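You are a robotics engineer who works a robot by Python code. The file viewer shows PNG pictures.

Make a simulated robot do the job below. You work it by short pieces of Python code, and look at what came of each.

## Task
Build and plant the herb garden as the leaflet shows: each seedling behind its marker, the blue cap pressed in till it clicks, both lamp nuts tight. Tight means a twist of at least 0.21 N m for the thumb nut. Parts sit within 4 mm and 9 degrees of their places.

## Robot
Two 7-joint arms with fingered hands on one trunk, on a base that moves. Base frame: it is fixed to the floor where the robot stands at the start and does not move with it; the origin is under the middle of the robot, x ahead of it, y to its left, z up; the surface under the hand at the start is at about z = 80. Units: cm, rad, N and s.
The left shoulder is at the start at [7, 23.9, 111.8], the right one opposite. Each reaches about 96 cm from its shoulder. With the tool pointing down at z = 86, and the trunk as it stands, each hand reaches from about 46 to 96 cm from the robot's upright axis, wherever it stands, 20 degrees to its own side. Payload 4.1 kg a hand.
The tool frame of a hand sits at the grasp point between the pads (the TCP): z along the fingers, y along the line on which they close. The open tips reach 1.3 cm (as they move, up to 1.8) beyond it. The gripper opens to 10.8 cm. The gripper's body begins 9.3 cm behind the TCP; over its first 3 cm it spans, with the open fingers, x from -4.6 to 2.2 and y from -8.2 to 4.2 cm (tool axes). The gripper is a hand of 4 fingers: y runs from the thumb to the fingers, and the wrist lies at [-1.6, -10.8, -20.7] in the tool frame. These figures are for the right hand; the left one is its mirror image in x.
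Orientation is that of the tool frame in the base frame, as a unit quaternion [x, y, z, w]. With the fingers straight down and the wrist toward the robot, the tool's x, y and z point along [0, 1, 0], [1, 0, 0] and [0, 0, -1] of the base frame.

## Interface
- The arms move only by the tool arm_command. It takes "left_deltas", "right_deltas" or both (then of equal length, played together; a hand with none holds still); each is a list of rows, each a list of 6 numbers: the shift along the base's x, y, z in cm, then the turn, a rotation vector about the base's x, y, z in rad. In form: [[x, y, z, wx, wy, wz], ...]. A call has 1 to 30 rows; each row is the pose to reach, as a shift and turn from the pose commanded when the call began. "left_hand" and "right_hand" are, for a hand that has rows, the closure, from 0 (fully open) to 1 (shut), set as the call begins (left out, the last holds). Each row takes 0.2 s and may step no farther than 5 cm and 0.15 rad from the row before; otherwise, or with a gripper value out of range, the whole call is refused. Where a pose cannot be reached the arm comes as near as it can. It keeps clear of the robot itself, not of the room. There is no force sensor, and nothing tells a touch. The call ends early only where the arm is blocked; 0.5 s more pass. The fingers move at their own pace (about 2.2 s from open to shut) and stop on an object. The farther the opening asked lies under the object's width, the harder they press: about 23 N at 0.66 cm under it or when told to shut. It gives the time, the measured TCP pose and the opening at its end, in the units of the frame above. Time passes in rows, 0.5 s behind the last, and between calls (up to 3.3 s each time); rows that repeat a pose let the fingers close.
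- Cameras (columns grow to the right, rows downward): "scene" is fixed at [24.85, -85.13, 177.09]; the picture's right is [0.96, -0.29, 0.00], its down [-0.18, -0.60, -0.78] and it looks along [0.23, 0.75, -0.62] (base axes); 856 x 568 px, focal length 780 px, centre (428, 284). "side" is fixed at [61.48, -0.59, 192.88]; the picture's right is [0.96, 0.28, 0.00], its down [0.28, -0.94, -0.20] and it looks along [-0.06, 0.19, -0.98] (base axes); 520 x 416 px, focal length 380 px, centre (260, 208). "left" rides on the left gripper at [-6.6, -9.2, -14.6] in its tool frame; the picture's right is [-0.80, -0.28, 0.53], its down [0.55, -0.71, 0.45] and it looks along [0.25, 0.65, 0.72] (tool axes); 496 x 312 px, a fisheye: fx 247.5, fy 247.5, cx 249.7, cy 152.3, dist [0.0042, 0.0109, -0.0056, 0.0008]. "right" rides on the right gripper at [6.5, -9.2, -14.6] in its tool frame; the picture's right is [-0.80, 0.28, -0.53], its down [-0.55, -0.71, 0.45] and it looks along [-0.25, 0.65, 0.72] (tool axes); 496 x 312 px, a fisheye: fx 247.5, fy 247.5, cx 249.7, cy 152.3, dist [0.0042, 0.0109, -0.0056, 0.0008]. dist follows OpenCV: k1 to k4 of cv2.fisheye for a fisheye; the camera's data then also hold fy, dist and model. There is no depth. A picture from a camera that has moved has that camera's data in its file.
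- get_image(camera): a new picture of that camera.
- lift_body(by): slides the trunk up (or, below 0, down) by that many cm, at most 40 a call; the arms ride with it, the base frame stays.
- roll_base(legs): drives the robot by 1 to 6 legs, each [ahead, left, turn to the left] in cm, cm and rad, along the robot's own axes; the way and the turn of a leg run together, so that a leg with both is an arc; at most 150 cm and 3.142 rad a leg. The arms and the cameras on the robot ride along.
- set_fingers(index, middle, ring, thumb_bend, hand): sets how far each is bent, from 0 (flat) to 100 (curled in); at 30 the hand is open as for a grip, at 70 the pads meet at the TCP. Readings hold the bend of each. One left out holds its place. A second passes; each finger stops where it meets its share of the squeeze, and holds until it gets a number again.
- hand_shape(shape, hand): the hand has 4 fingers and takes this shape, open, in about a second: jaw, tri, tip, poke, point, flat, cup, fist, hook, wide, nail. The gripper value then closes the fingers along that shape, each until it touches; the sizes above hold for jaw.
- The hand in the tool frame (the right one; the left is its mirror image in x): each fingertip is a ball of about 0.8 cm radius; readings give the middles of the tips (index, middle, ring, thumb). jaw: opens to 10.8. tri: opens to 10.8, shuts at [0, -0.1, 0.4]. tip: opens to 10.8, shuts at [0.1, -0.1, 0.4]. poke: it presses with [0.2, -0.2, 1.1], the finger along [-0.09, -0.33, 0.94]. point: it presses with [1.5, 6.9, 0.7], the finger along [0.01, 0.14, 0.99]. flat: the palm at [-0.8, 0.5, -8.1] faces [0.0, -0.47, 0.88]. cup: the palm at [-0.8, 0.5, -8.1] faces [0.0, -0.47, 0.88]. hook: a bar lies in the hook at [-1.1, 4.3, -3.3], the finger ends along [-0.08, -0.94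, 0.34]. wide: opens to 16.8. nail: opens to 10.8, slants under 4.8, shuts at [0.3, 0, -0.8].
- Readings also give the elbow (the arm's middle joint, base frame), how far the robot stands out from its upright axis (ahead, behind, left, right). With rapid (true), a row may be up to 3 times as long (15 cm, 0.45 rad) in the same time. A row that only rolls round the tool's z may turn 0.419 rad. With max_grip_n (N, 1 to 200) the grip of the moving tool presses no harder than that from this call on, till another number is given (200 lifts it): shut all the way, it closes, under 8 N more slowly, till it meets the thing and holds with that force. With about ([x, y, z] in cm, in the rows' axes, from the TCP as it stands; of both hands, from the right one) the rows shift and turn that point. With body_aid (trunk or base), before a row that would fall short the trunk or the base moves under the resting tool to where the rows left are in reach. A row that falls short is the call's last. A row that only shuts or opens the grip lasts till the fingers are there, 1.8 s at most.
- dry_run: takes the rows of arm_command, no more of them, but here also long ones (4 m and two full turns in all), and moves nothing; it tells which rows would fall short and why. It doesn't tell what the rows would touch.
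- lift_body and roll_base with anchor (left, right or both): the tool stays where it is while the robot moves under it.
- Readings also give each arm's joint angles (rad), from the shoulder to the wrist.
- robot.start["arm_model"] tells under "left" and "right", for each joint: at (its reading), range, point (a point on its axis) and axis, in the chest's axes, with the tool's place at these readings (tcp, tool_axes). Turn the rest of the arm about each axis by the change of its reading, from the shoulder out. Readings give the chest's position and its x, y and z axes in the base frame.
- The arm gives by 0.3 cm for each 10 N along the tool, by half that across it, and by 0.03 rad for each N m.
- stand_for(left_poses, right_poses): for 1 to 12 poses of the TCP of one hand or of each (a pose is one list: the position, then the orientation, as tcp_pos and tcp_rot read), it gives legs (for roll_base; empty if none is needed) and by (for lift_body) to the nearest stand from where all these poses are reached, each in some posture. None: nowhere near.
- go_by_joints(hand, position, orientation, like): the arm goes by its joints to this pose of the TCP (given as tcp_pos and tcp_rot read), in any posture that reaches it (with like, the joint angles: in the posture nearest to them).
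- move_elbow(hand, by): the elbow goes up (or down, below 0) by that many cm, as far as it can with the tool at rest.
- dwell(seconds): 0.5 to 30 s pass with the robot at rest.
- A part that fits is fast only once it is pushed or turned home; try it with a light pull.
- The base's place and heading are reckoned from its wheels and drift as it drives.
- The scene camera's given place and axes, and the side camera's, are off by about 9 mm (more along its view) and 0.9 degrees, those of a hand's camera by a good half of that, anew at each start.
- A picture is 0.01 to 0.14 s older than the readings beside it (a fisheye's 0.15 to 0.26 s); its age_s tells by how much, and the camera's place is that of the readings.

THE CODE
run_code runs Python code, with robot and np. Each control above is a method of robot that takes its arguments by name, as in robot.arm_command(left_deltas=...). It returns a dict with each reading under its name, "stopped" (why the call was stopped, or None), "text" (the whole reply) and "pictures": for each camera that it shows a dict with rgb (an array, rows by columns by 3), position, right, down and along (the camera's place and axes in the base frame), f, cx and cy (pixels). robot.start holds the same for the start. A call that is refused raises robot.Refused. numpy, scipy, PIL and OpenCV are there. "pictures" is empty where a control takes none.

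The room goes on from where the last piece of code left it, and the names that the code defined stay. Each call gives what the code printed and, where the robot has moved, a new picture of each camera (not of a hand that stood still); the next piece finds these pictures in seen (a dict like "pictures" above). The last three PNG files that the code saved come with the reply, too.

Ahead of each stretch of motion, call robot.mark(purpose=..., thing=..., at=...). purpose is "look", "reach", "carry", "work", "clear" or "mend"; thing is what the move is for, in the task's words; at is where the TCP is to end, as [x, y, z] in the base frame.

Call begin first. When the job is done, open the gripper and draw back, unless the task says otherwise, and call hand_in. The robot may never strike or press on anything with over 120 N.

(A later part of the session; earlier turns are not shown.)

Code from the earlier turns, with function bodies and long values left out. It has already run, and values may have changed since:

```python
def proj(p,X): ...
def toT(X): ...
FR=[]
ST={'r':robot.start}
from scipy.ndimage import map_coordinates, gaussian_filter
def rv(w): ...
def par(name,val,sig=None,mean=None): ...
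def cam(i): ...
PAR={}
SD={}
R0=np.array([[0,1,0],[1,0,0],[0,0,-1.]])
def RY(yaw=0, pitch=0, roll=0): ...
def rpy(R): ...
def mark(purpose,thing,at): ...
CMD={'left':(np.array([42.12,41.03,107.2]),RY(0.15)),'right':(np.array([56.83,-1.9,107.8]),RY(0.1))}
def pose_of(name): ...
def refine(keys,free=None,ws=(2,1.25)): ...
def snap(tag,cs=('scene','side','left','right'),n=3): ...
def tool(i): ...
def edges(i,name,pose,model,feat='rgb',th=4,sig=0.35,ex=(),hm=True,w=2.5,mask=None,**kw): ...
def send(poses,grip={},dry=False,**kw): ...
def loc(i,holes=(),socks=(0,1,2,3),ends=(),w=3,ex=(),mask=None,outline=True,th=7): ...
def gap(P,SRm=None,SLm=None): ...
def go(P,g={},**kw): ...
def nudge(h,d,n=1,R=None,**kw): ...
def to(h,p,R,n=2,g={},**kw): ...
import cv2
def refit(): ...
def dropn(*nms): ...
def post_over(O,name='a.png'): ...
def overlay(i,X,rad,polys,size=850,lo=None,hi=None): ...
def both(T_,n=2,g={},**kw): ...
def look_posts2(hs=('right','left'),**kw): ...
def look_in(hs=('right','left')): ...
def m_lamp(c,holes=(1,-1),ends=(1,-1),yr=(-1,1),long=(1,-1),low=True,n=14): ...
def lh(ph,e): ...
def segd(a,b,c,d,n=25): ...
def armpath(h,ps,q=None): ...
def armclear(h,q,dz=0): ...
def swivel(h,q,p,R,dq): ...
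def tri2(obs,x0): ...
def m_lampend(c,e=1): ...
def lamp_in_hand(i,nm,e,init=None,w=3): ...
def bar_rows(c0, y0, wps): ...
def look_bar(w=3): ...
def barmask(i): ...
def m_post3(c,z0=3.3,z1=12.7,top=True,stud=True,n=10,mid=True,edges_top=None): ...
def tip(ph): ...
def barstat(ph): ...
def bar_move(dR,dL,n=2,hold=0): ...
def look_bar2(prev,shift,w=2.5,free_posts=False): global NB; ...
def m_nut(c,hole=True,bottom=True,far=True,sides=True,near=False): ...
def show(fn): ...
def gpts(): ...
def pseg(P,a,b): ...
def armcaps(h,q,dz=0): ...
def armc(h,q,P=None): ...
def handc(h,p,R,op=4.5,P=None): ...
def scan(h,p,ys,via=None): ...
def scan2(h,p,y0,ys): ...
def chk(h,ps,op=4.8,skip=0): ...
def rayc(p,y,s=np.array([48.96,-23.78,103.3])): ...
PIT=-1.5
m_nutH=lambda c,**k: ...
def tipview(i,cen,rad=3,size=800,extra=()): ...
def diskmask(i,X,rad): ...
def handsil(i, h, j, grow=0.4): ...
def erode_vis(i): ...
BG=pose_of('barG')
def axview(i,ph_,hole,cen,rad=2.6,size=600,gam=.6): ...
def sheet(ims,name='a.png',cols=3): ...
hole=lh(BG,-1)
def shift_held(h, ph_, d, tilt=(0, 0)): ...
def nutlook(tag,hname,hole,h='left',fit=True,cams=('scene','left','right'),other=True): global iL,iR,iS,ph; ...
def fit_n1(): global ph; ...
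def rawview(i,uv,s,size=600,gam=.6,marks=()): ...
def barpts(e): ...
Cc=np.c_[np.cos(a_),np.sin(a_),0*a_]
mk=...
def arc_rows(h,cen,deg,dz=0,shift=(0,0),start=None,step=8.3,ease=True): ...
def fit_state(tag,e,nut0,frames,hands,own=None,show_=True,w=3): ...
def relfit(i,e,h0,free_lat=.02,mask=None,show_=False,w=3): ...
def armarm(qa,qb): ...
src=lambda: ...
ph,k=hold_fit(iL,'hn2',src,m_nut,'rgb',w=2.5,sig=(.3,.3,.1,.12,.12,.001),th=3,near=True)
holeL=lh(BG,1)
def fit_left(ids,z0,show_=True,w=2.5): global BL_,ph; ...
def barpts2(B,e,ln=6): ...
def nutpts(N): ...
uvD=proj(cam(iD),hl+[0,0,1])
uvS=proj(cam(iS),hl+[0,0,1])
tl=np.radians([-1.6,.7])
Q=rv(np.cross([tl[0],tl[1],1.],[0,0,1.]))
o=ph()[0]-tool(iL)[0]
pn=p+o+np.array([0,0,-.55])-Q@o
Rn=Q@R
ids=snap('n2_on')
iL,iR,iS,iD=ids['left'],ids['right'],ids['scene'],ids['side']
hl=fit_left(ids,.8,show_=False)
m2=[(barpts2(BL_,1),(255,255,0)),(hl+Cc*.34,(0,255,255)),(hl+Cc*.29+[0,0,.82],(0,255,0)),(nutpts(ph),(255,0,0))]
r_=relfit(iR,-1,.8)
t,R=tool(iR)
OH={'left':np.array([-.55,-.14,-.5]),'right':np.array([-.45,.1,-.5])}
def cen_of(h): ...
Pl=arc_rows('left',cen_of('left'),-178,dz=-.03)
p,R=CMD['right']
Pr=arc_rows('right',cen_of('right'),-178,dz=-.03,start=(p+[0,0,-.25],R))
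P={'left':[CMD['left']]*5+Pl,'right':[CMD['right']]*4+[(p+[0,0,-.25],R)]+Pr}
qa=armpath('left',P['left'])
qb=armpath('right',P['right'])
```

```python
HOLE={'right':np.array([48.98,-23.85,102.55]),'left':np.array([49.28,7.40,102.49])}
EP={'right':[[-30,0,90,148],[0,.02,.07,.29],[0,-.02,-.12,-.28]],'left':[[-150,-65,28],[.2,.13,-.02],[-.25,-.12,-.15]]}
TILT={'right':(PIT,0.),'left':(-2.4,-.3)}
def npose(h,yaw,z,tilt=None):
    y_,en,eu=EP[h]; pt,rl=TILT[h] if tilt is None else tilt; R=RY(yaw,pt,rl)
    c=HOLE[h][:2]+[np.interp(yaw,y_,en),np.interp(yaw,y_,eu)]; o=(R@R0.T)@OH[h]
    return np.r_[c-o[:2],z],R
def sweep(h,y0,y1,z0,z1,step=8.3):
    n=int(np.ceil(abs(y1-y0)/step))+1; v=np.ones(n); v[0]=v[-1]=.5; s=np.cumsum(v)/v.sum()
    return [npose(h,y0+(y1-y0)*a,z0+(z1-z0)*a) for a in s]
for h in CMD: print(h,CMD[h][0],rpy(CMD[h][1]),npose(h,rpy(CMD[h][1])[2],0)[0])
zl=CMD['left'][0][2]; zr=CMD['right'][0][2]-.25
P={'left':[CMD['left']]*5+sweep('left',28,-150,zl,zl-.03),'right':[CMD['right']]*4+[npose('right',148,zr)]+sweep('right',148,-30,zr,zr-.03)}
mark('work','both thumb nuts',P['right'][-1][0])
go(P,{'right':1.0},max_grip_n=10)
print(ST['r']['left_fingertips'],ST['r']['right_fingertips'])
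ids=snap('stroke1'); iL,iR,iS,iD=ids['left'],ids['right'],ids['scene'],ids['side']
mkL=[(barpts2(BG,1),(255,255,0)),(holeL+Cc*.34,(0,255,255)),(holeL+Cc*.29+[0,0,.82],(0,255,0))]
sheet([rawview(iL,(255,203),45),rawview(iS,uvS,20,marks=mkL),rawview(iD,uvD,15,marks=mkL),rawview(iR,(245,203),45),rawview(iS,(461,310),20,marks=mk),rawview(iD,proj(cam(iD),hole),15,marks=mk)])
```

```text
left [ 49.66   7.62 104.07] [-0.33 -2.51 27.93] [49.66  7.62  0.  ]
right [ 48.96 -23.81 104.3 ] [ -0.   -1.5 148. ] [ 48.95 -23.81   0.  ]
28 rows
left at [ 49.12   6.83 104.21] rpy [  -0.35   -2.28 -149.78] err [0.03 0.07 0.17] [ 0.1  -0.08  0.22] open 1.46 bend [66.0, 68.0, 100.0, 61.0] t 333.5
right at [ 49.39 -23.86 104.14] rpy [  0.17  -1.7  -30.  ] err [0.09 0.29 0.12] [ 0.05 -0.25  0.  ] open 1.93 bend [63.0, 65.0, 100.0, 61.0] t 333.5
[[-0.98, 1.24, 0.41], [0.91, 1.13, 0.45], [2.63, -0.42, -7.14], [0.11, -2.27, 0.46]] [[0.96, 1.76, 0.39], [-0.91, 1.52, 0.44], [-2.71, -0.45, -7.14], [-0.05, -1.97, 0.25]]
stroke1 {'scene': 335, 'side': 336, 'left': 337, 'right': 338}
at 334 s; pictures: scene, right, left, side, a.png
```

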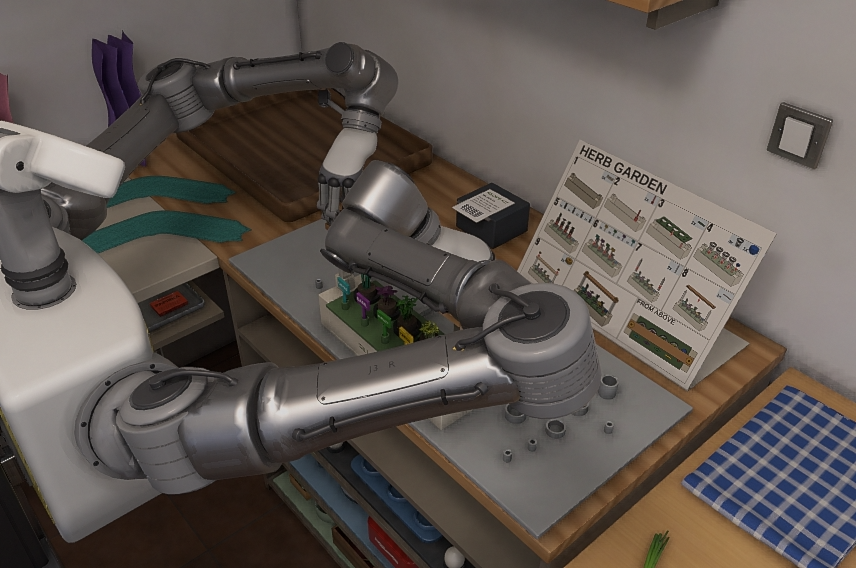

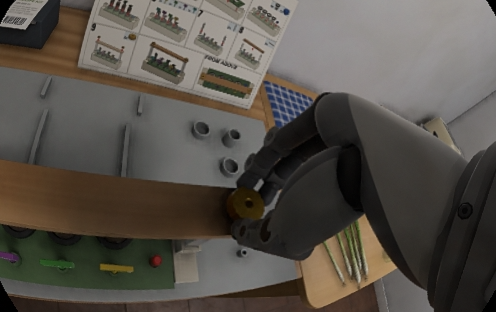

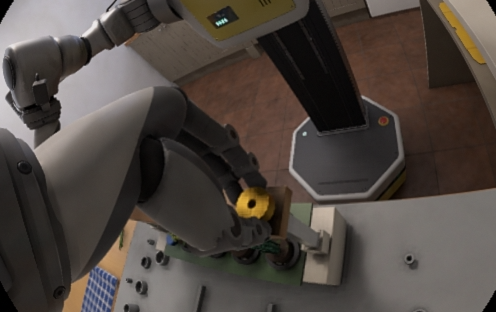

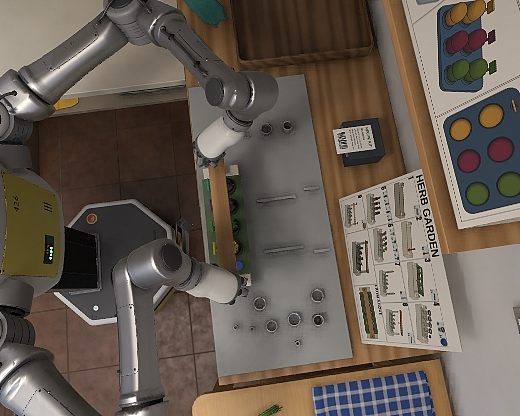

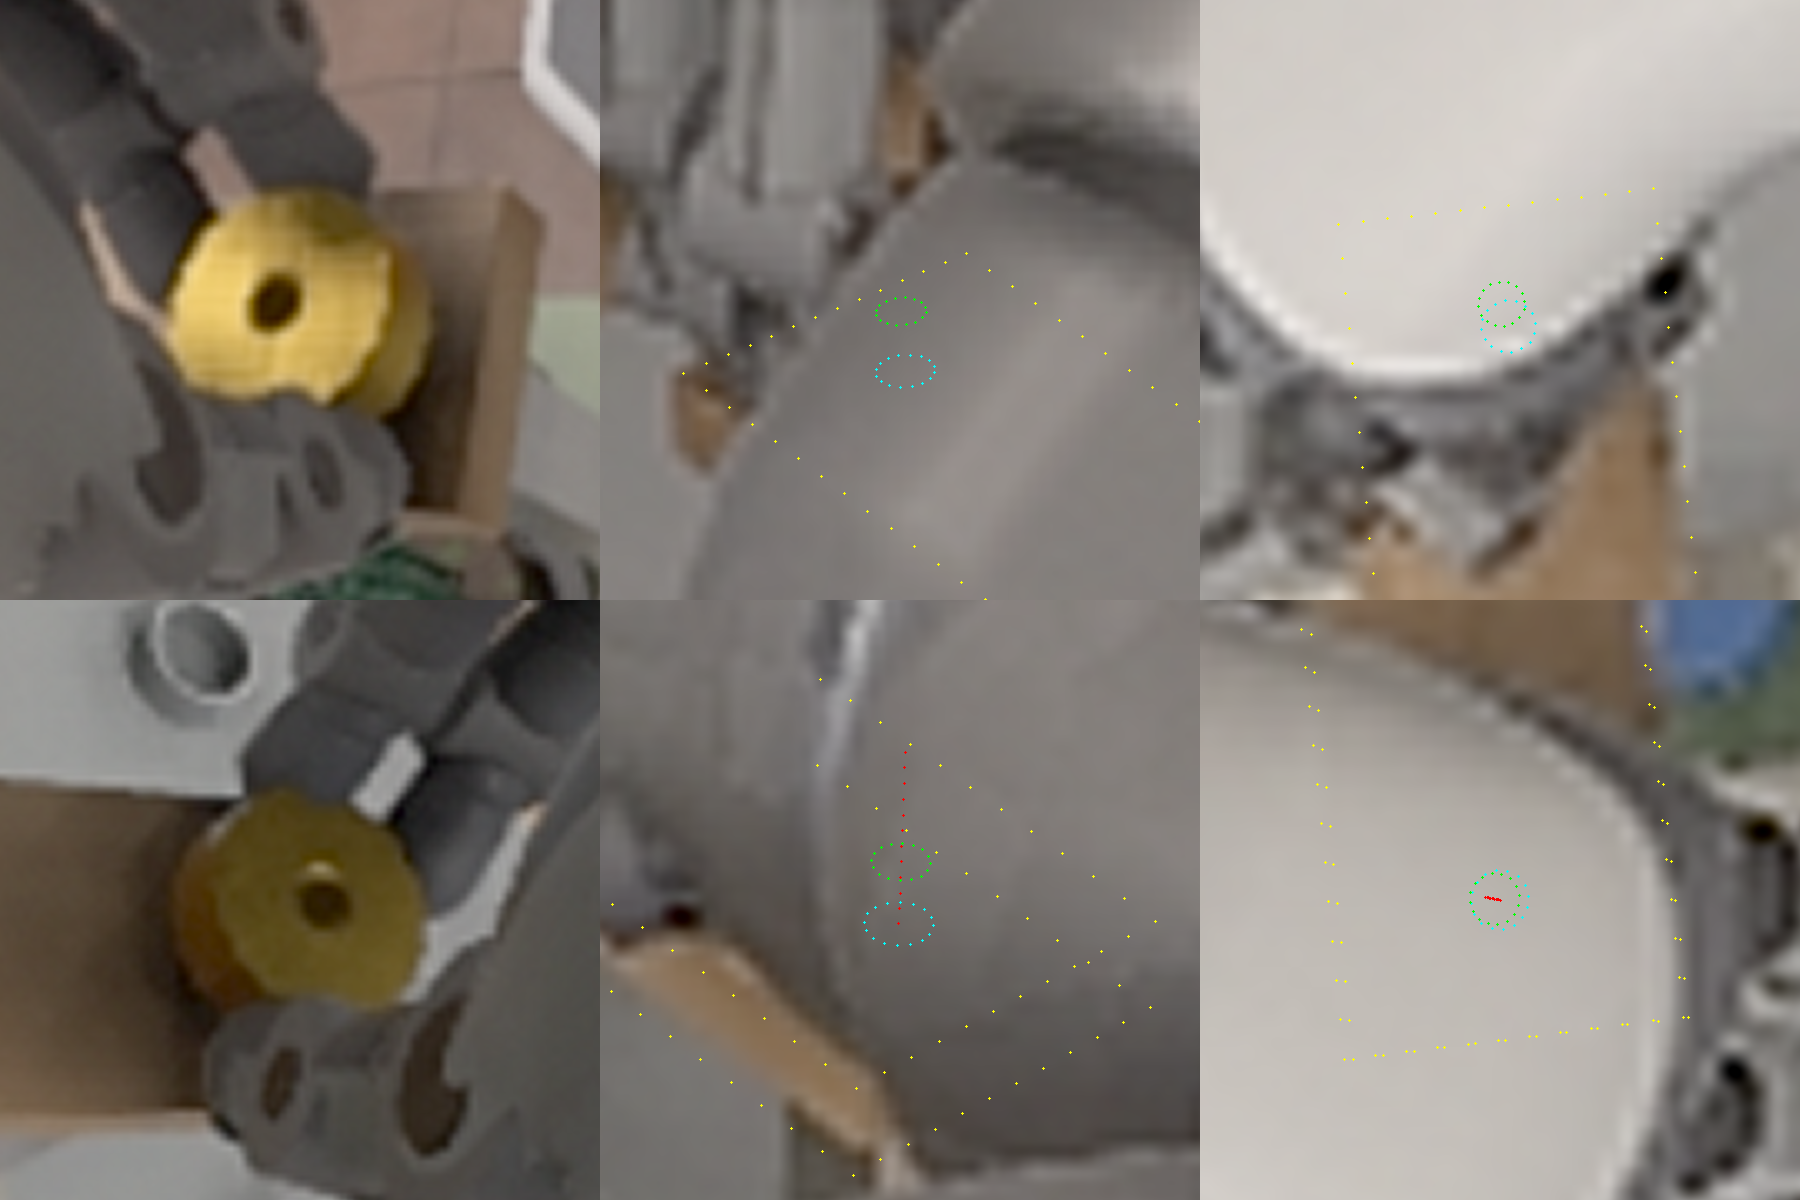

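```python
r_=relfit(iL,1,.75); r_=relfit(iR,-1,.7)
def back(zl,zr,op=3.9,yl=(-150,28),yr=(-30,148),step=12.5,wait=2):
    p,R=CMD['left']; q,Q=CMD['right']
    P={'left':[(np.r_[p[:2],zl],R)]*wait+sweep('left',yl[0],yl[1],zl,zl,step),'right':[(np.r_[q[:2],zr],Q)]*wait+sweep('right',yr[0],yr[1],zr,zr,step)}
    mark('reach','both thumb nuts (new grip)',P['right'][-1][0])
    return go(P,{'left':1-(op+.15)/10.8,'right':1-op/10.8},rapid=True)
back(104.2,104.2)
ids=snap('back1'); iL,iR,iS,iD=ids['left'],ids['right'],ids['scene'],ids['side']
def views():
    sheet([rawview(iL,(255,203),45),rawview(iS,uvS,20,marks=mkL),rawview(iD,uvD,15,marks=mkL),rawview(iR,(245,203),45),rawview(iS,(461,310),20,marks=mk),rawview(317,(461,310),20,marks=mk)])
views()
r_=relfit(iR,-1,.7); t,R=tool(iR); print('right: nut in hand',(R@R0.T).T@(r_[1]()[0]-t))
```

```text
337 rms 0.61 1.30 rel [ 0.03 -0.01  0.93] tilt [-0.88  1.3 ] sd [0.02 0.02 0.04] hole [ 49.55   7.46 102.49]
338 rms 1.15 1.75 rel [0.01 0.   1.16] tilt [ 0.27 -0.09] sd [0.02 0.02 0.08] hole [ 49.27 -23.23 102.56]
18 rows
left at [ 49.55   7.57 104.08] rpy [-0.16 -2.36 27.94] err [-0.11 -0.05 -0.12] [ 0.11  0.1  -0.06] open 4.06 bend [55.0, 55.0, 95.0, 55.0] t 338.3
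right at [ 48.97 -23.66 104.4 ] rpy [  0.05  -1.87 147.89] err [0.02 0.15 0.2 ] [ 0.15  0.34 -0.11] open 3.89 bend [56.0, 56.0, 95.0, 55.0] t 338.3
back1 {'scene': 339, 'side': 340, 'left': 341, 'right': 342}
342 rms 1.80 1.37 rel [ 0.01 -0.    0.94] tilt [ 1.12 -0.1 ] sd [0.02 0.02 0.03] hole [ 49.16 -23.9  102.55]
right: nut in hand [-0.3   0.1  -0.87]
at 338 s; pictures: scene, right, left, side, a.png
```

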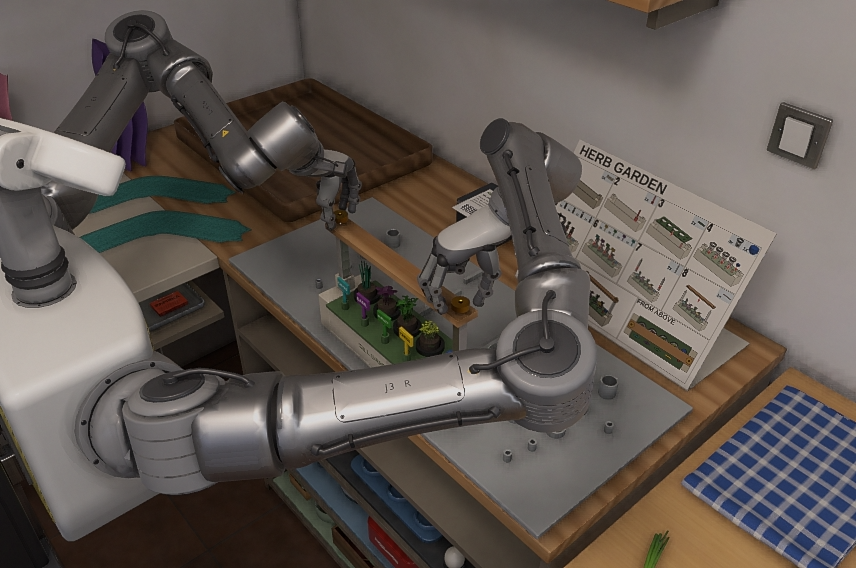

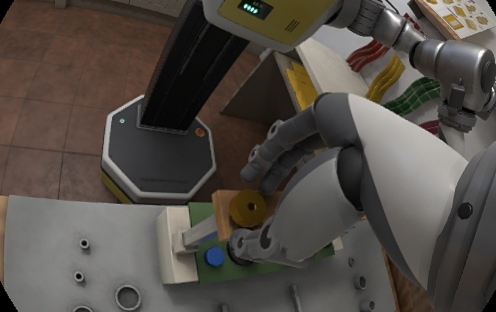

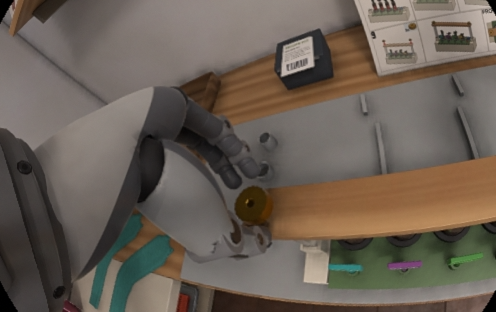

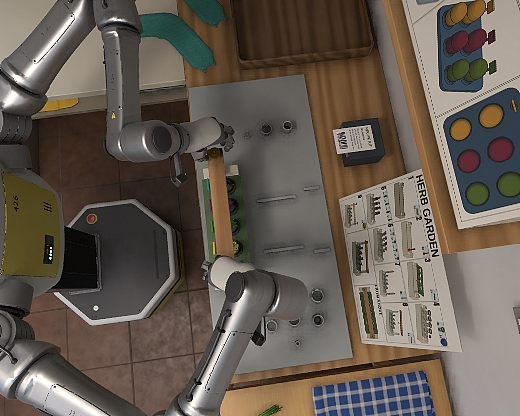

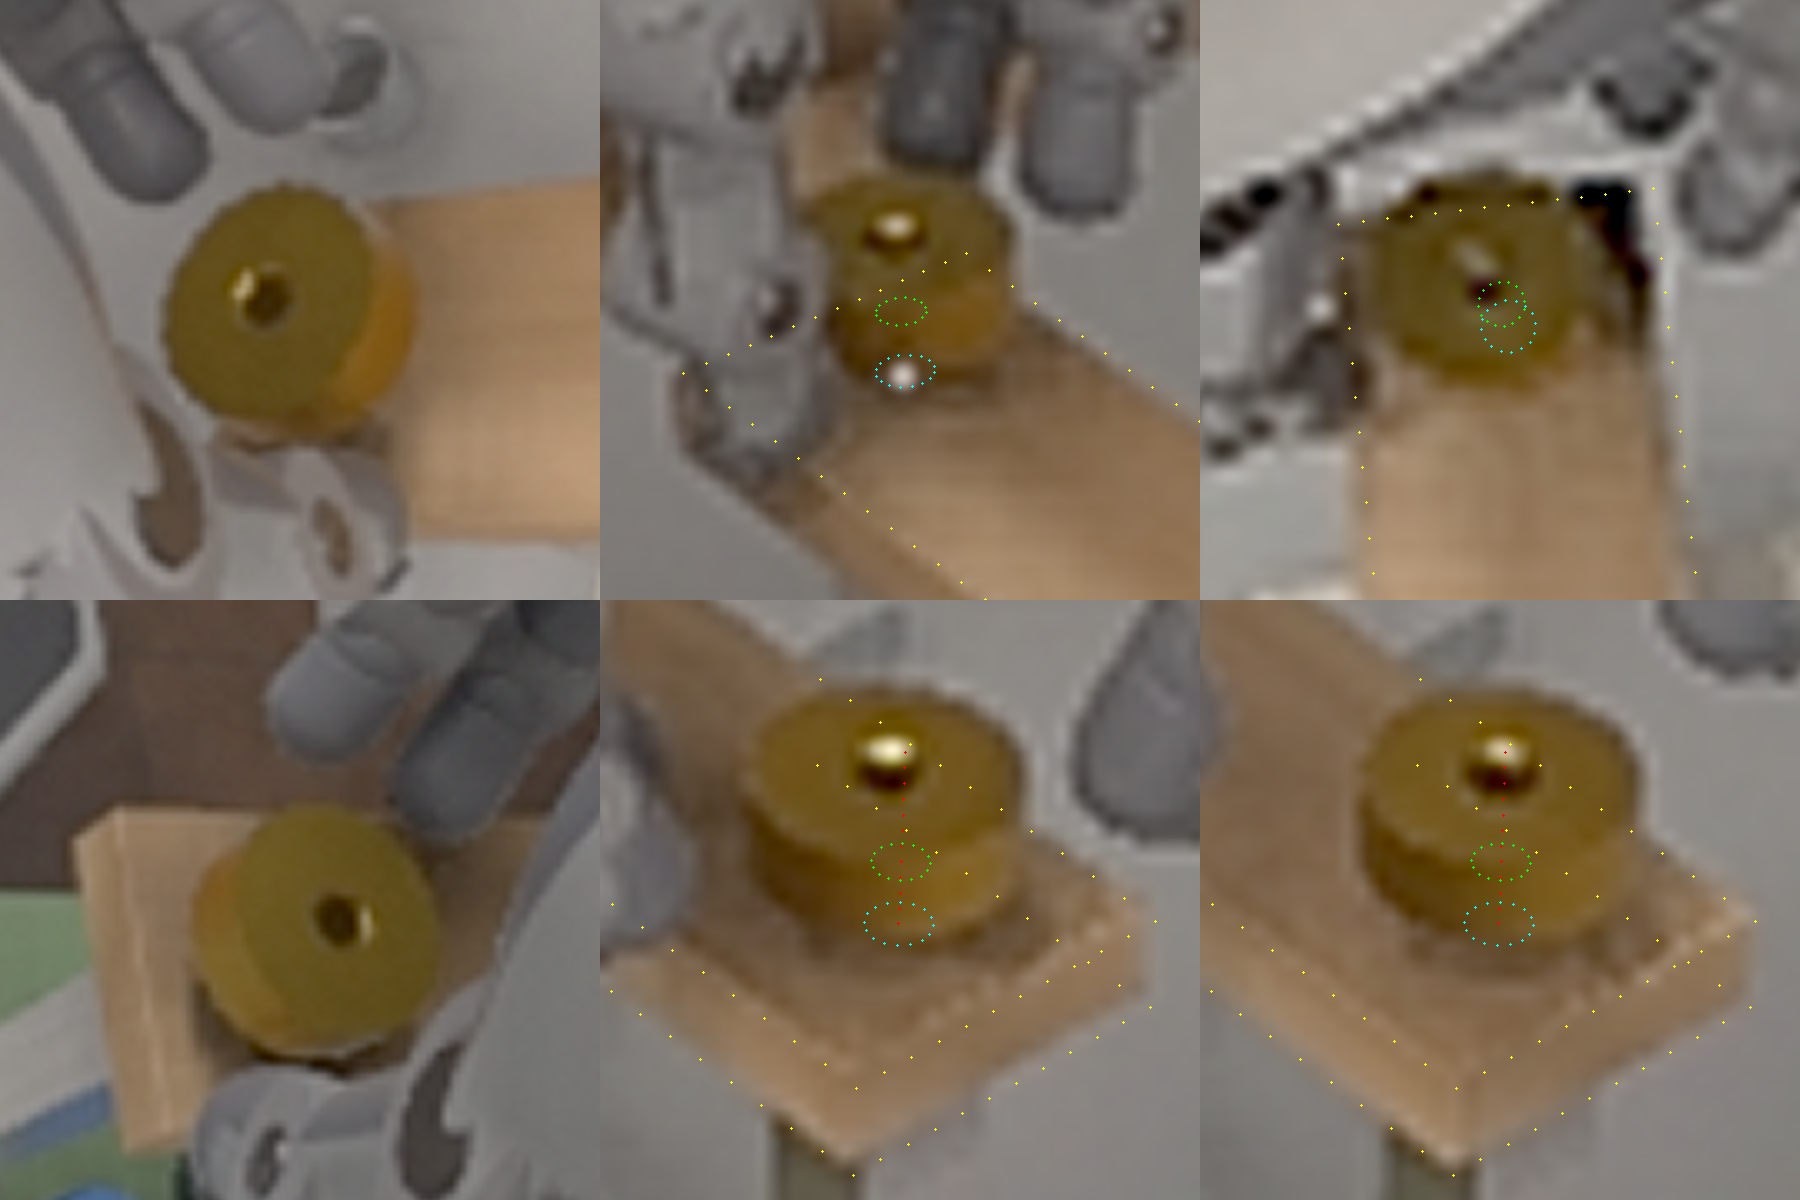

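```python
from scipy.ndimage import map_coordinates
from scipy.optimize import least_squares
def reg(i,j,mask,x0=(0,0),sm=.5):
    A=gaussian_filter(FR[i]['rgb'].astype(float),(sm,sm,0)); B=gaussian_filter(FR[j]['rgb'].astype(float),(sm,sm,0)); yy,xx=np.nonzero(mask)
    def f(v):
        o=[map_coordinates(B[...,c],[yy+v[1],xx+v[0]],order=3,mode='nearest')*v[2]+v[3]-A[yy,xx,c] for c in range(3)]
        return np.concatenate(o)
    s=least_squares(f,[x0[0],x0[1],1,0],loss='soft_l1',f_scale=4); return s.x[:2].round(2),round(float(np.sqrt((s.fun**2).mean())),1)
def polym(i,pts):
    m=np.zeros(FR[i]['rgb'].shape[:2],'u1'); cv2.fillPoly(m,[np.int32(np.round(pts))],1); return m>0
def zpx(p,cen,s): return np.array(p,float)/600*2*s+np.array(cen)-s
mn=polym(317,zpx([(150,150),(200,80),(400,70),(460,160),(440,260),(300,270),(150,260)],(461,310),20))
mb=polym(317,zpx([(30,400),(100,390),(250,470),(500,300),(580,290),(580,420),(260,595),(30,450)],(461,310),20))
for j in (323,327,331,339): print(j,'nut',reg(317,j,mn),'bar',reg(317,j,mb))
c=cam(317); print('px per cm n,u,z',[(proj(c,hole+d)-proj(c,hole)).round(2) for d in np.eye(3)])
mn=polym(334,zpx([(230,260),(300,190),(380,200),(445,300),(430,400),(330,440),(200,380),(185,320)],(245,203),45)-[0,0])
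mb=polym(334,zpx([(60,230),(110,190),(200,190),(170,300),(200,480),(180,560),(110,560)],(245,203),45))
for j in (326,330,342): print(j,'nut',reg(334,j,mn),'bar',reg(334,j,mb))
c=cam(334); print('px per cm n,u,z',[(proj(c,hole+d*.1)-proj(c,hole)).round(3)*10 for d in np.eye(3)])
```

```text
323 nut (array([0.01, 0.03]), 4.1) bar (array([0.06, 0.03]), 4.8)
327 nut (array([ 0.06, -0.01]), 4.4) bar (array([0.1 , 0.03]), 5.1)
331 nut (array([0.27, 0.18]), 5.8) bar (array([0.21, 0.12]), 5.6)
339 nut (array([-0.96, -0.12]), 6.8) bar (array([-0.62, -0.34]), 5.6)
px per cm n,u,z [array([ 4.93, -2.78]), array([-4.52, -3.27]), array([ 0.2 , -5.18])]
326 nut (array([ 0.43, -0.64]), 2.3) bar (array([ 0.42, -0.74]), 2.9)
330 nut (array([ 0.14, -0.39]), 1.9) bar (array([ 0.21, -0.56]), 2.4)
342 nut (array([ 1.59, -1.5 ]), 3.4) bar (array([ 0.98, -1.26]), 3.8)
px per cm n,u,z [array([ 2.27, 11.7 ]), array([10.33, -0.36]), array([ 6.3 , -3.57])]
at 338 s; pictures: none, as the robot has not moved
```

```python
def fit_bar(ids,pr=True):
    iL,iR,iS,iD=ids['left'],ids['right'],ids['scene'],ids['side']; bn='bar%d'%iS; dropn(bn)
    par(bn,PAR['barG'].copy(),[.2,.15,.02,.001,.01,.012]); B=pose_of(bn); kb=[]; kl=[]
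    for i,e,h in((iL,1,'left'),(iR,-1,'right')):
        dropn('rb%d'%i,'rn%d'%i); tool(i); oh='right' if h=='left' else 'left'
        m=handsil(i,oh,ids[oh],.3)
        import io,contextlib
        with contextlib.redirect_stdout(io.StringIO()): kl+=loc(i,socks=(),ends=(e,),mask=barmask(i)|m)
        kb.append(edges(i,bn,B,m_lamp,w=3,th=3,holes=(),ends=(e,),mask=m|diskmask(i,HOLE[h]+[0,0,1.2],1.9),n=40))
    m=handsil(iD,'left',iL,.3)|handsil(iD,'right',iR,.3)|diskmask(iD,HOLE['left']+[0,0,1.2],1.8)|diskmask(iD,HOLE['right']+[0,0,1.2],1.8)
    kb.append(edges(iD,bn,B,m_lamp,w=1.5,th=3,holes=(),ends=(),sig=.4,mask=m,n=30,low=False))
    e=refine(kb+kl,[bn,'f%d'%iL,'f%d'%iR],ws=(2,1.5,1.2))
    if pr: print('rms %.2f'%e,'left hole off',lh(B,1)-HOLE['left'],'right hole off',lh(B,-1)-HOLE['right'],'sd',SD[bn][:2],'tools',tool(iL)[0],tool(iR)[0])
    return B
B1_=fit_bar({'scene':335,'side':336,'left':337,'right':338})
B2_=fit_bar(ids)
for B,a,b in((B1_,337,338),(B2_,341,342)):
    for i,e in((a,1),(b,-1)):
        t,R=tool(i); print(i,'stud axis in hand',(R@R0.T).T@(lh(B,e)+[0,0,1.2]-t))
```

```text
rms 1.33 left hole off [-0.08  0.04  0.01] right hole off [0.19 0.06 0.01] sd [0.01 0.04] tools [ 49.22   6.87 104.32] [ 49.36 -24.07 104.04]
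rms 1.01 left hole off [-0.09  0.01  0.01] right hole off [ 0.02  0.03 -0.02] sd [0.01 0.04] tools [ 49.73   7.71 104.15] [ 48.87 -23.54 104.34]
337 stud axis in hand [-0.3  -0.5  -0.62]
338 stud axis in hand [-0.3   0.15 -0.27]
341 stud axis in hand [-0.64 -0.02 -0.43]
342 stud axis in hand [-0.28  0.17 -0.6 ]
at 338 s; pictures: none, as the robot has not moved
```

```python
OH['right']=np.array([-.3,.15,-.5]); EP['right']=[[-30,0,90,148],[-.055,-.03,.05,.145],[-.08,-.08,-.14,-.25]]
def stroke(zl,zr,grip=14,dz=-.05,yl=(28,-150),yr=(148,-30),wait=3,step=8.3):
    P={'left':[CMD['left']]*wait+[npose('left',yl[0],zl)]+sweep('left',yl[0],yl[1],zl,zl+dz,step),
       'right':[CMD['right']]*wait+[npose('right',yr[0],zr)]+sweep('right',yr[0],yr[1],zr,zr+dz,step)}
    mark('work','both thumb nuts',P['right'][-1][0])
    r=go(P,{'right':1.0,'left':1.0},max_grip_n=grip)
    print(np.array(r['left_fingertips'])[[0,1,3]].tolist(),np.array(r['right_fingertips'])[[0,1,3]].tolist())
    return r
stroke(103.92,103.88)
ids=snap('stroke2'); iL,iR,iS,iD=ids['left'],ids['right'],ids['scene'],ids['side']
r_=relfit(iL,1,.75)
sheet([rawview(337,(255,203),45),rawview(iL,(255,203),45),rawview(iD,uvD,15,marks=mkL),rawview(338,(245,203),45),rawview(iR,(245,203),45),rawview(iS,(461,310),20,marks=mk)])
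```

```text
27 rows
left at [ 48.96   6.76 103.89] rpy [  -0.13   -2.57 -149.89] err [-0.13 -0.    0.02] [-0.23  0.06  0.12] open 1.86 bend [65.0, 67.0, 100.0, 59.0] t 344.8
right at [ 49.06 -23.97 104.15] rpy [  0.41  -1.6  -30.33] err [-0.04  0.24  0.32] [ 0.31 -0.29 -0.32] open 2.05 bend [65.0, 64.0, 100.0, 60.0] t 344.8
[[-0.97, 1.35, 0.4], [0.97, 1.19, 0.46], [0.09, -2.25, 0.33]] [[1.0, 1.53, 0.38], [-0.94, 1.6, 0.35], [-0.15, -1.91, 0.22]]
stroke2 {'scene': 343, 'side': 344, 'left': 345, 'right': 346}
345 rms 1.03 1.11 rel [0.   0.01 0.68] tilt [-0.67  1.49] sd [0.02 0.02 0.04] hole [ 49.3    7.15 102.49]
at 345 s; pictures: scene, right, left, side, a.png
```

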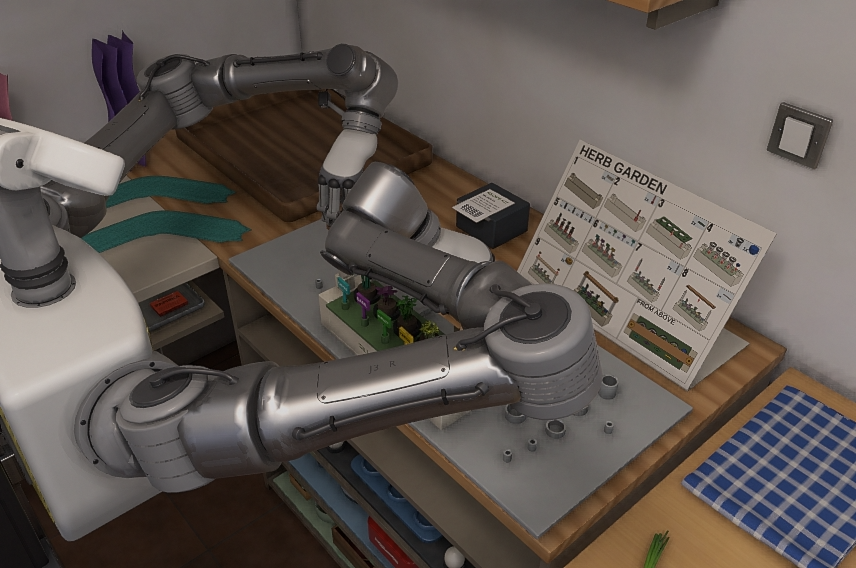

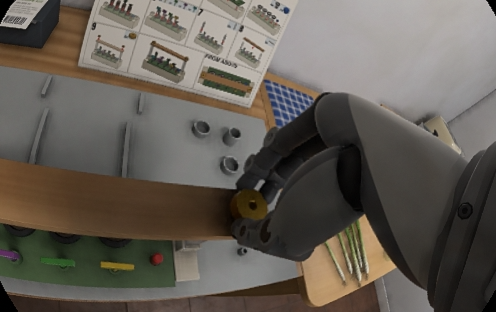

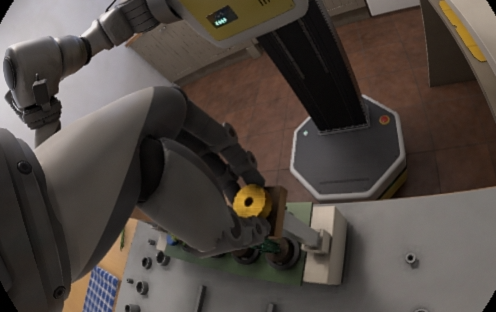

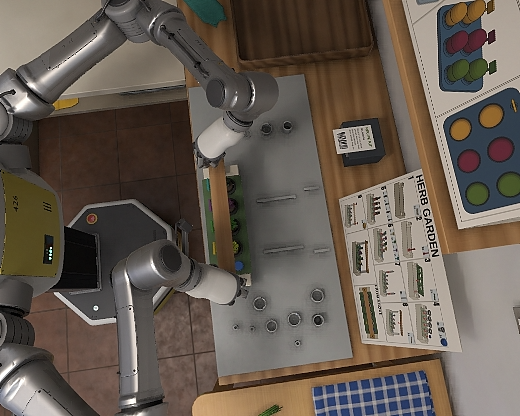

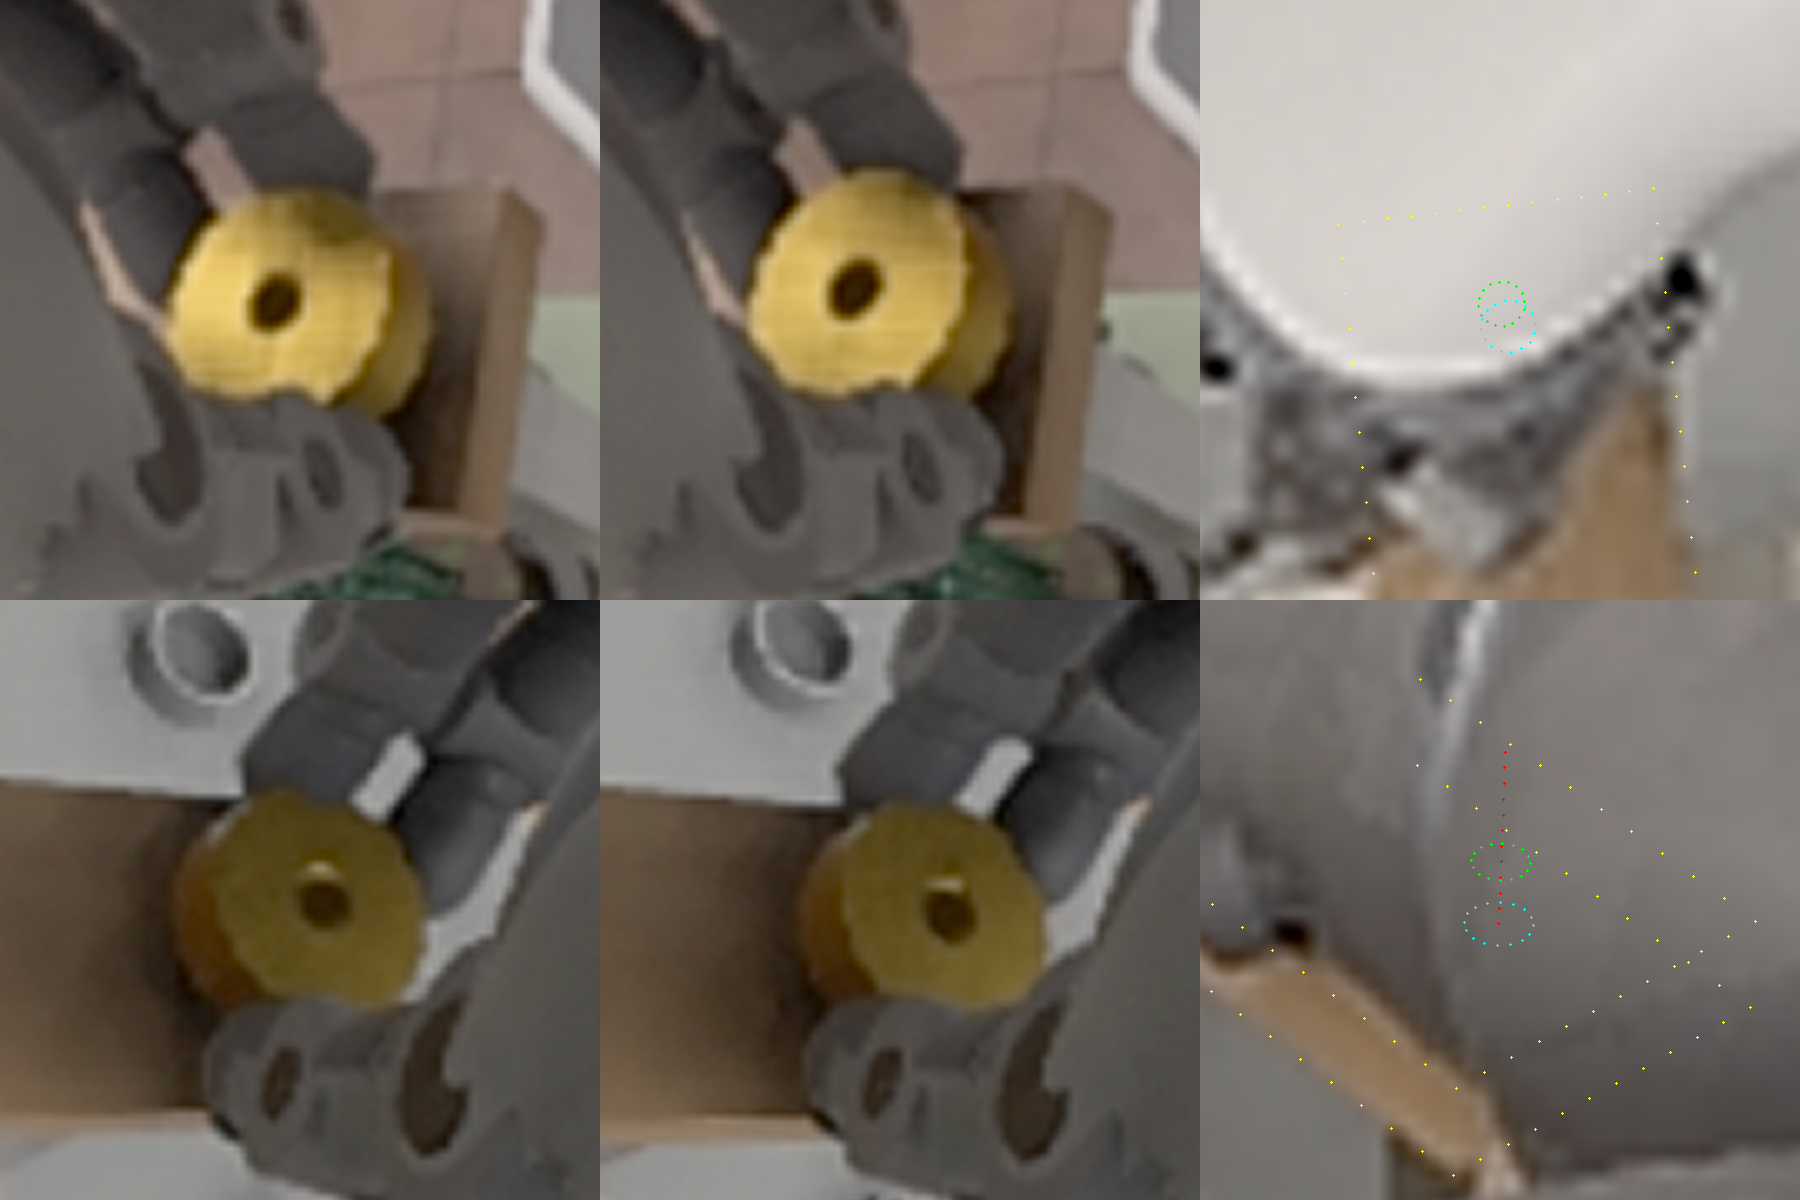

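```python
back(104.1,104.05)
ids=snap('back2'); iL,iR,iS,iD=ids['left'],ids['right'],ids['scene'],ids['side']
mnR=polym(317,zpx([(150,150),(200,80),(400,70),(460,160),(440,260),(300,270),(150,260)],(461,310),20))
mbR=polym(317,zpx([(30,400),(100,390),(250,470),(500,300),(580,290),(580,420),(260,595),(30,450)],(461,310),20))
mnL=polym(339,zpx([(240,190),(330,180),(400,200),(425,270),(410,330),(330,350),(240,330)],uvS,20))
mbL=polym(339,zpx([(430,280),(600,380),(600,440),(430,340)],uvS,20))|polym(339,zpx([(80,460),(140,480),(350,600),(220,600)],uvS,20))
def cmp_():
    a,b=reg(317,iS,mnR),reg(317,iS,mbR); print('right nut',a,'bar',b,'rel dy px %.2f'%(a[0][1]-1.25*b[0][1]))
    a,b=reg(339,iS,mnL),reg(339,iS,mbL); print('left nut',a,'bar',b,'rel dy px %.2f'%(a[0][1]-1.25*b[0][1]))
    sheet([rawview(339,uvS,20,marks=mkL),rawview(iS,uvS,20,marks=mkL),rawview(iL,(255,203),45),rawview(317,(461,310),20,marks=mk),rawview(iS,(461,310),20,marks=mk),rawview(iR,(245,203),45)])
cmp_()
r_=relfit(iR,-1,.7); t,R=tool(iR); print('right: nut in hand',(R@R0.T).T@(r_[1]()[0]-t))
```

```text
18 rows
left at [ 49.53   7.57 104.14] rpy [-0.2  -2.61 28.3 ] err [-0.13 -0.06  0.04] [ 0.19 -0.14  0.31] open 4.14 bend [55.0, 55.0, 95.0, 54.0] t 348.9
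right at [ 48.98 -23.64 104.29] rpy [ -0.2   -1.8  148.14] err [0.02 0.18 0.24] [0.33 0.15 0.13] open 3.96 bend [56.0, 56.0, 95.0, 55.0] t 348.9
back2 {'scene': 347, 'side': 348, 'left': 349, 'right': 350}
right nut (array([-0.24,  0.69]), 7.3) bar (array([-0.44,  0.35]), 6.7) rel dy px 0.25
left nut (array([-0.22,  0.09]), 3.4) bar (array([ 0.34, -0.26]), 2.5) rel dy px 0.42
350 rms 1.58 1.18 rel [ 0.02 -0.01  0.84] tilt [4.08 0.11] sd [0.02 0.02 0.03] hole [ 49.07 -23.99 102.55]
right: nut in hand [-0.32  0.22 -0.86]
at 349 s; pictures: scene, right, left, side, a.png
```

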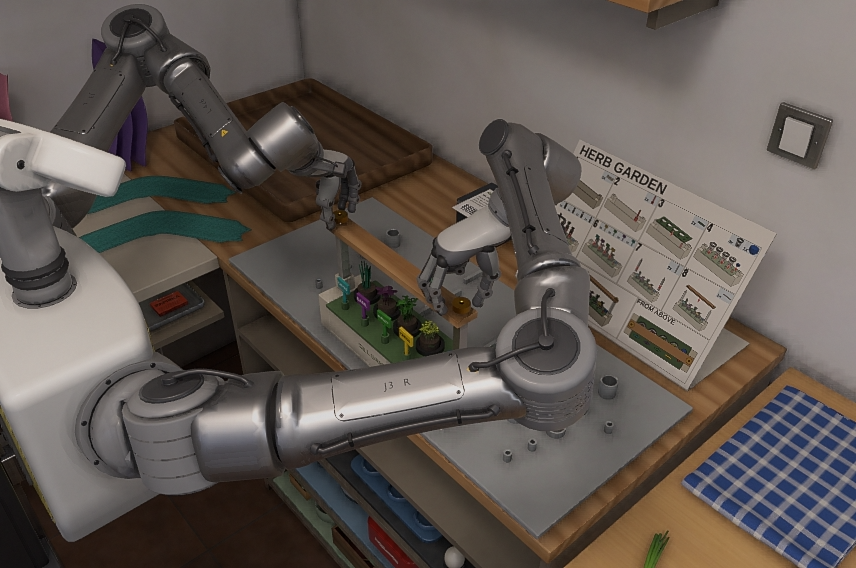

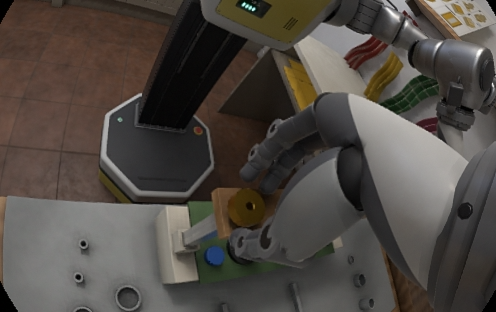

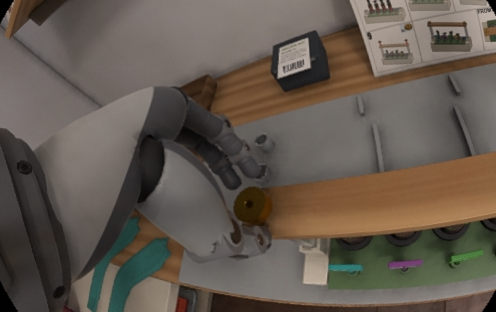

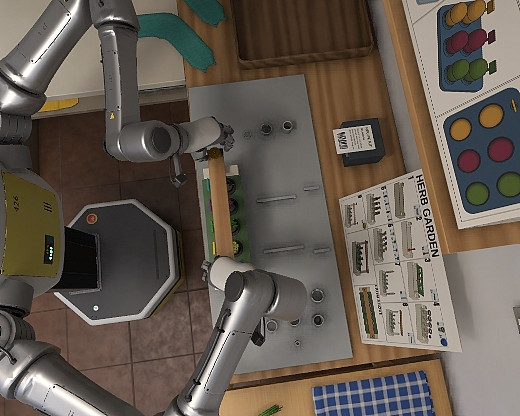

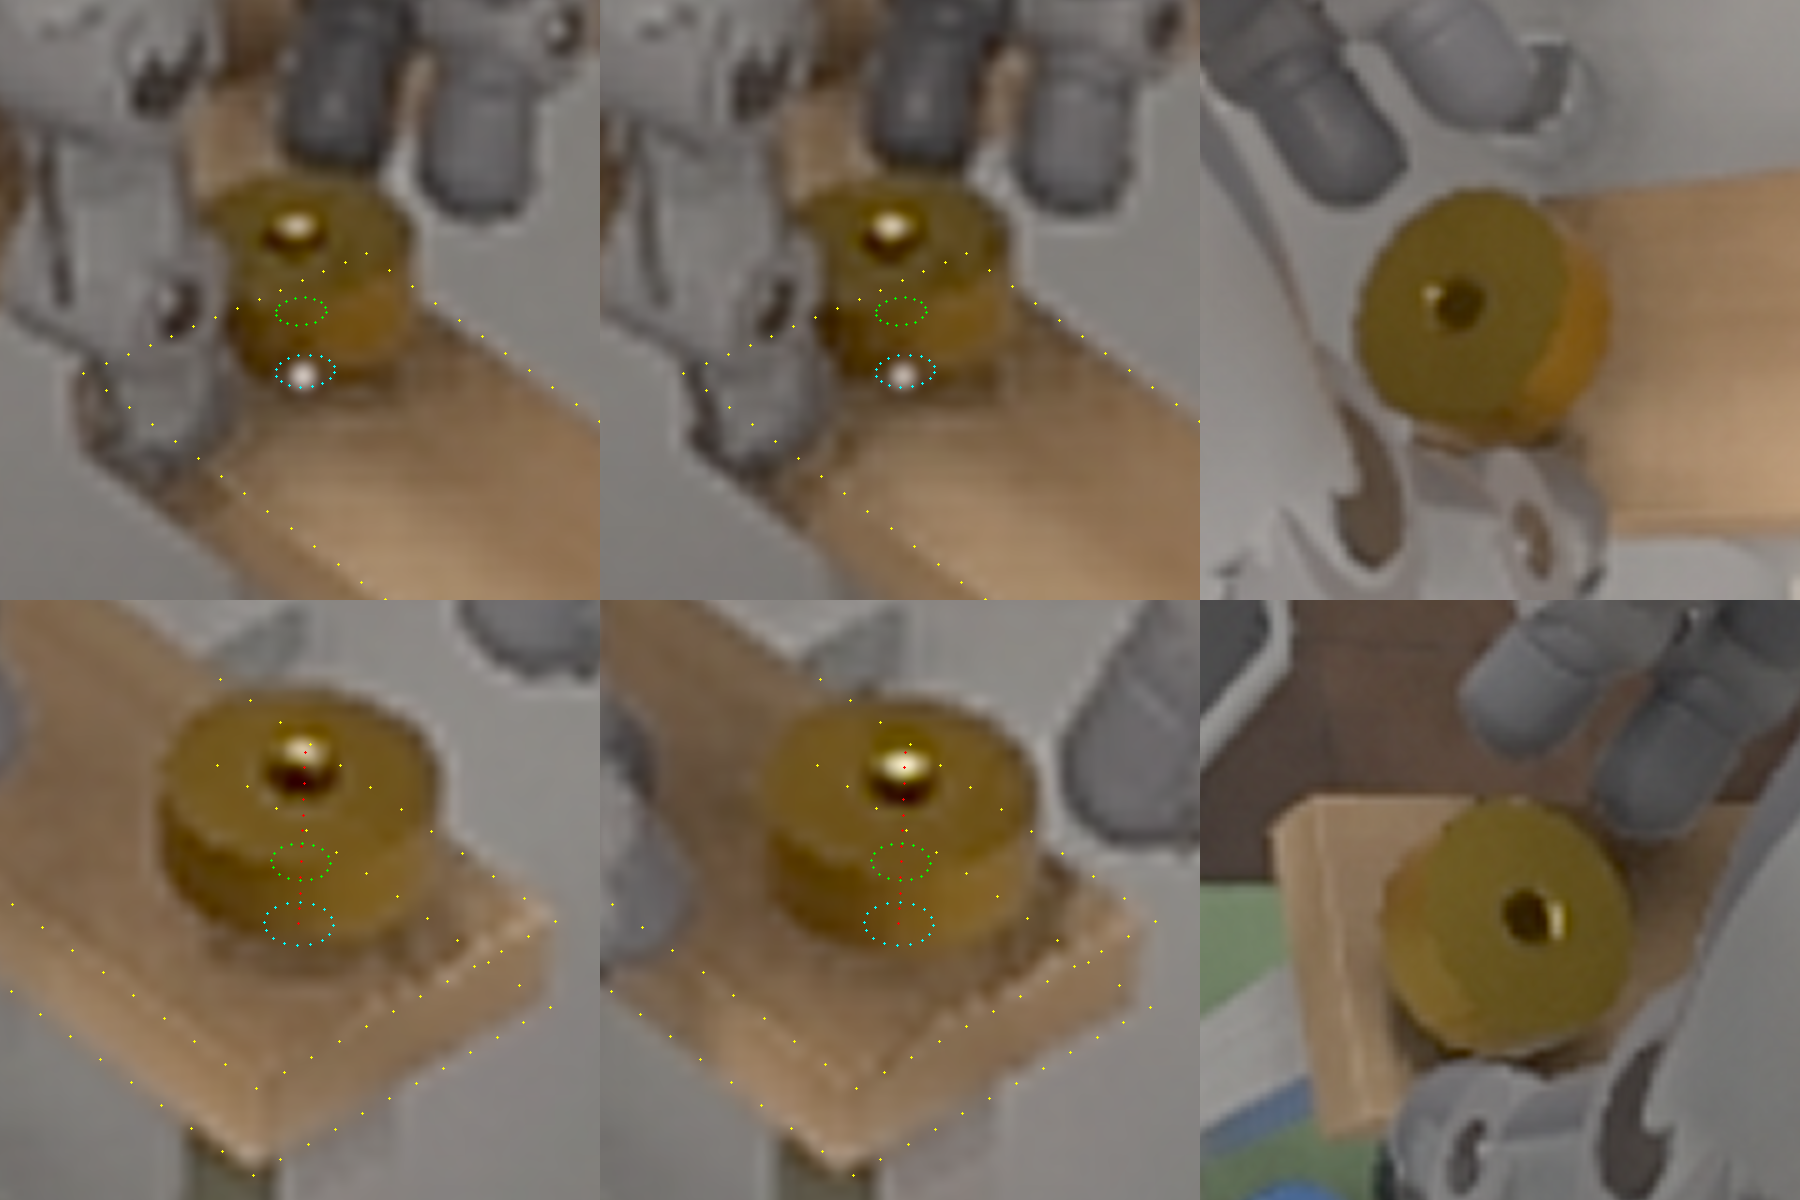

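```python
print(ST['r']['left_joint angles'],ST['r']['right_joint angles'],toT(ST['r']['left_elbow']),toT(ST['r']['right_elbow']))
p,R=CMD['right']
mark('work','first thumb nut (light pull)',p+[0,0,.5])
go({'right':[CMD['right']]*4+[(p+[0,0,.25],R),(p+[0,0,.5],R)]},{'right':1.0},max_grip_n=14)
print(ST['r']['right_fingertips'])
ids=snap('pull2'); iL,iR,iS,iD=ids['left'],ids['right'],ids['scene'],ids['side']
print('nut',reg(347,iS,polym(317,zpx([(240,130),(370,130),(370,230),(240,230)],(461,310),20))),'bar',reg(347,iS,mbR))
sheet([rawview(347,(461,310),20,marks=mk),rawview(iS,(461,310),20,marks=mk),rawview(iS,(452,345),60),rawview(350,(245,203),45),rawview(iR,(245,203),45),rawview(347,(452,345),60)])
```

```text
[1.813, 1.052, -1.51, 2.402, 1.258, -1.695, 2.203] [1.484, 0.998, -1.019, 1.656, 2.414, -1.768, -1.426] [ 32.08  37.11 129.47] [ 34.41 -51.66 120.1 ]
6 rows
right at [ 48.93 -23.68 104.71] rpy [ -0.21  -1.64 147.89] err [-0.03  0.14  0.16] [ 0.25  0.01 -0.12] open 2.03 bend [64.0, 66.0, 100.0, 60.0] t 351.2
[[0.93, 1.5, 0.43], [-0.97, 1.4, 0.34], [-2.77, -0.72, -6.83], [-0.21, -2.08, 0.26]]
pull2 {'scene': 351, 'side': 352, 'left': 353, 'right': 354}
nut (array([0.52, 2.76]), 20.9) bar (array([-0.28, -2.35]), 6.8)
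at 351 s; pictures: scene, right, side, a.png
```

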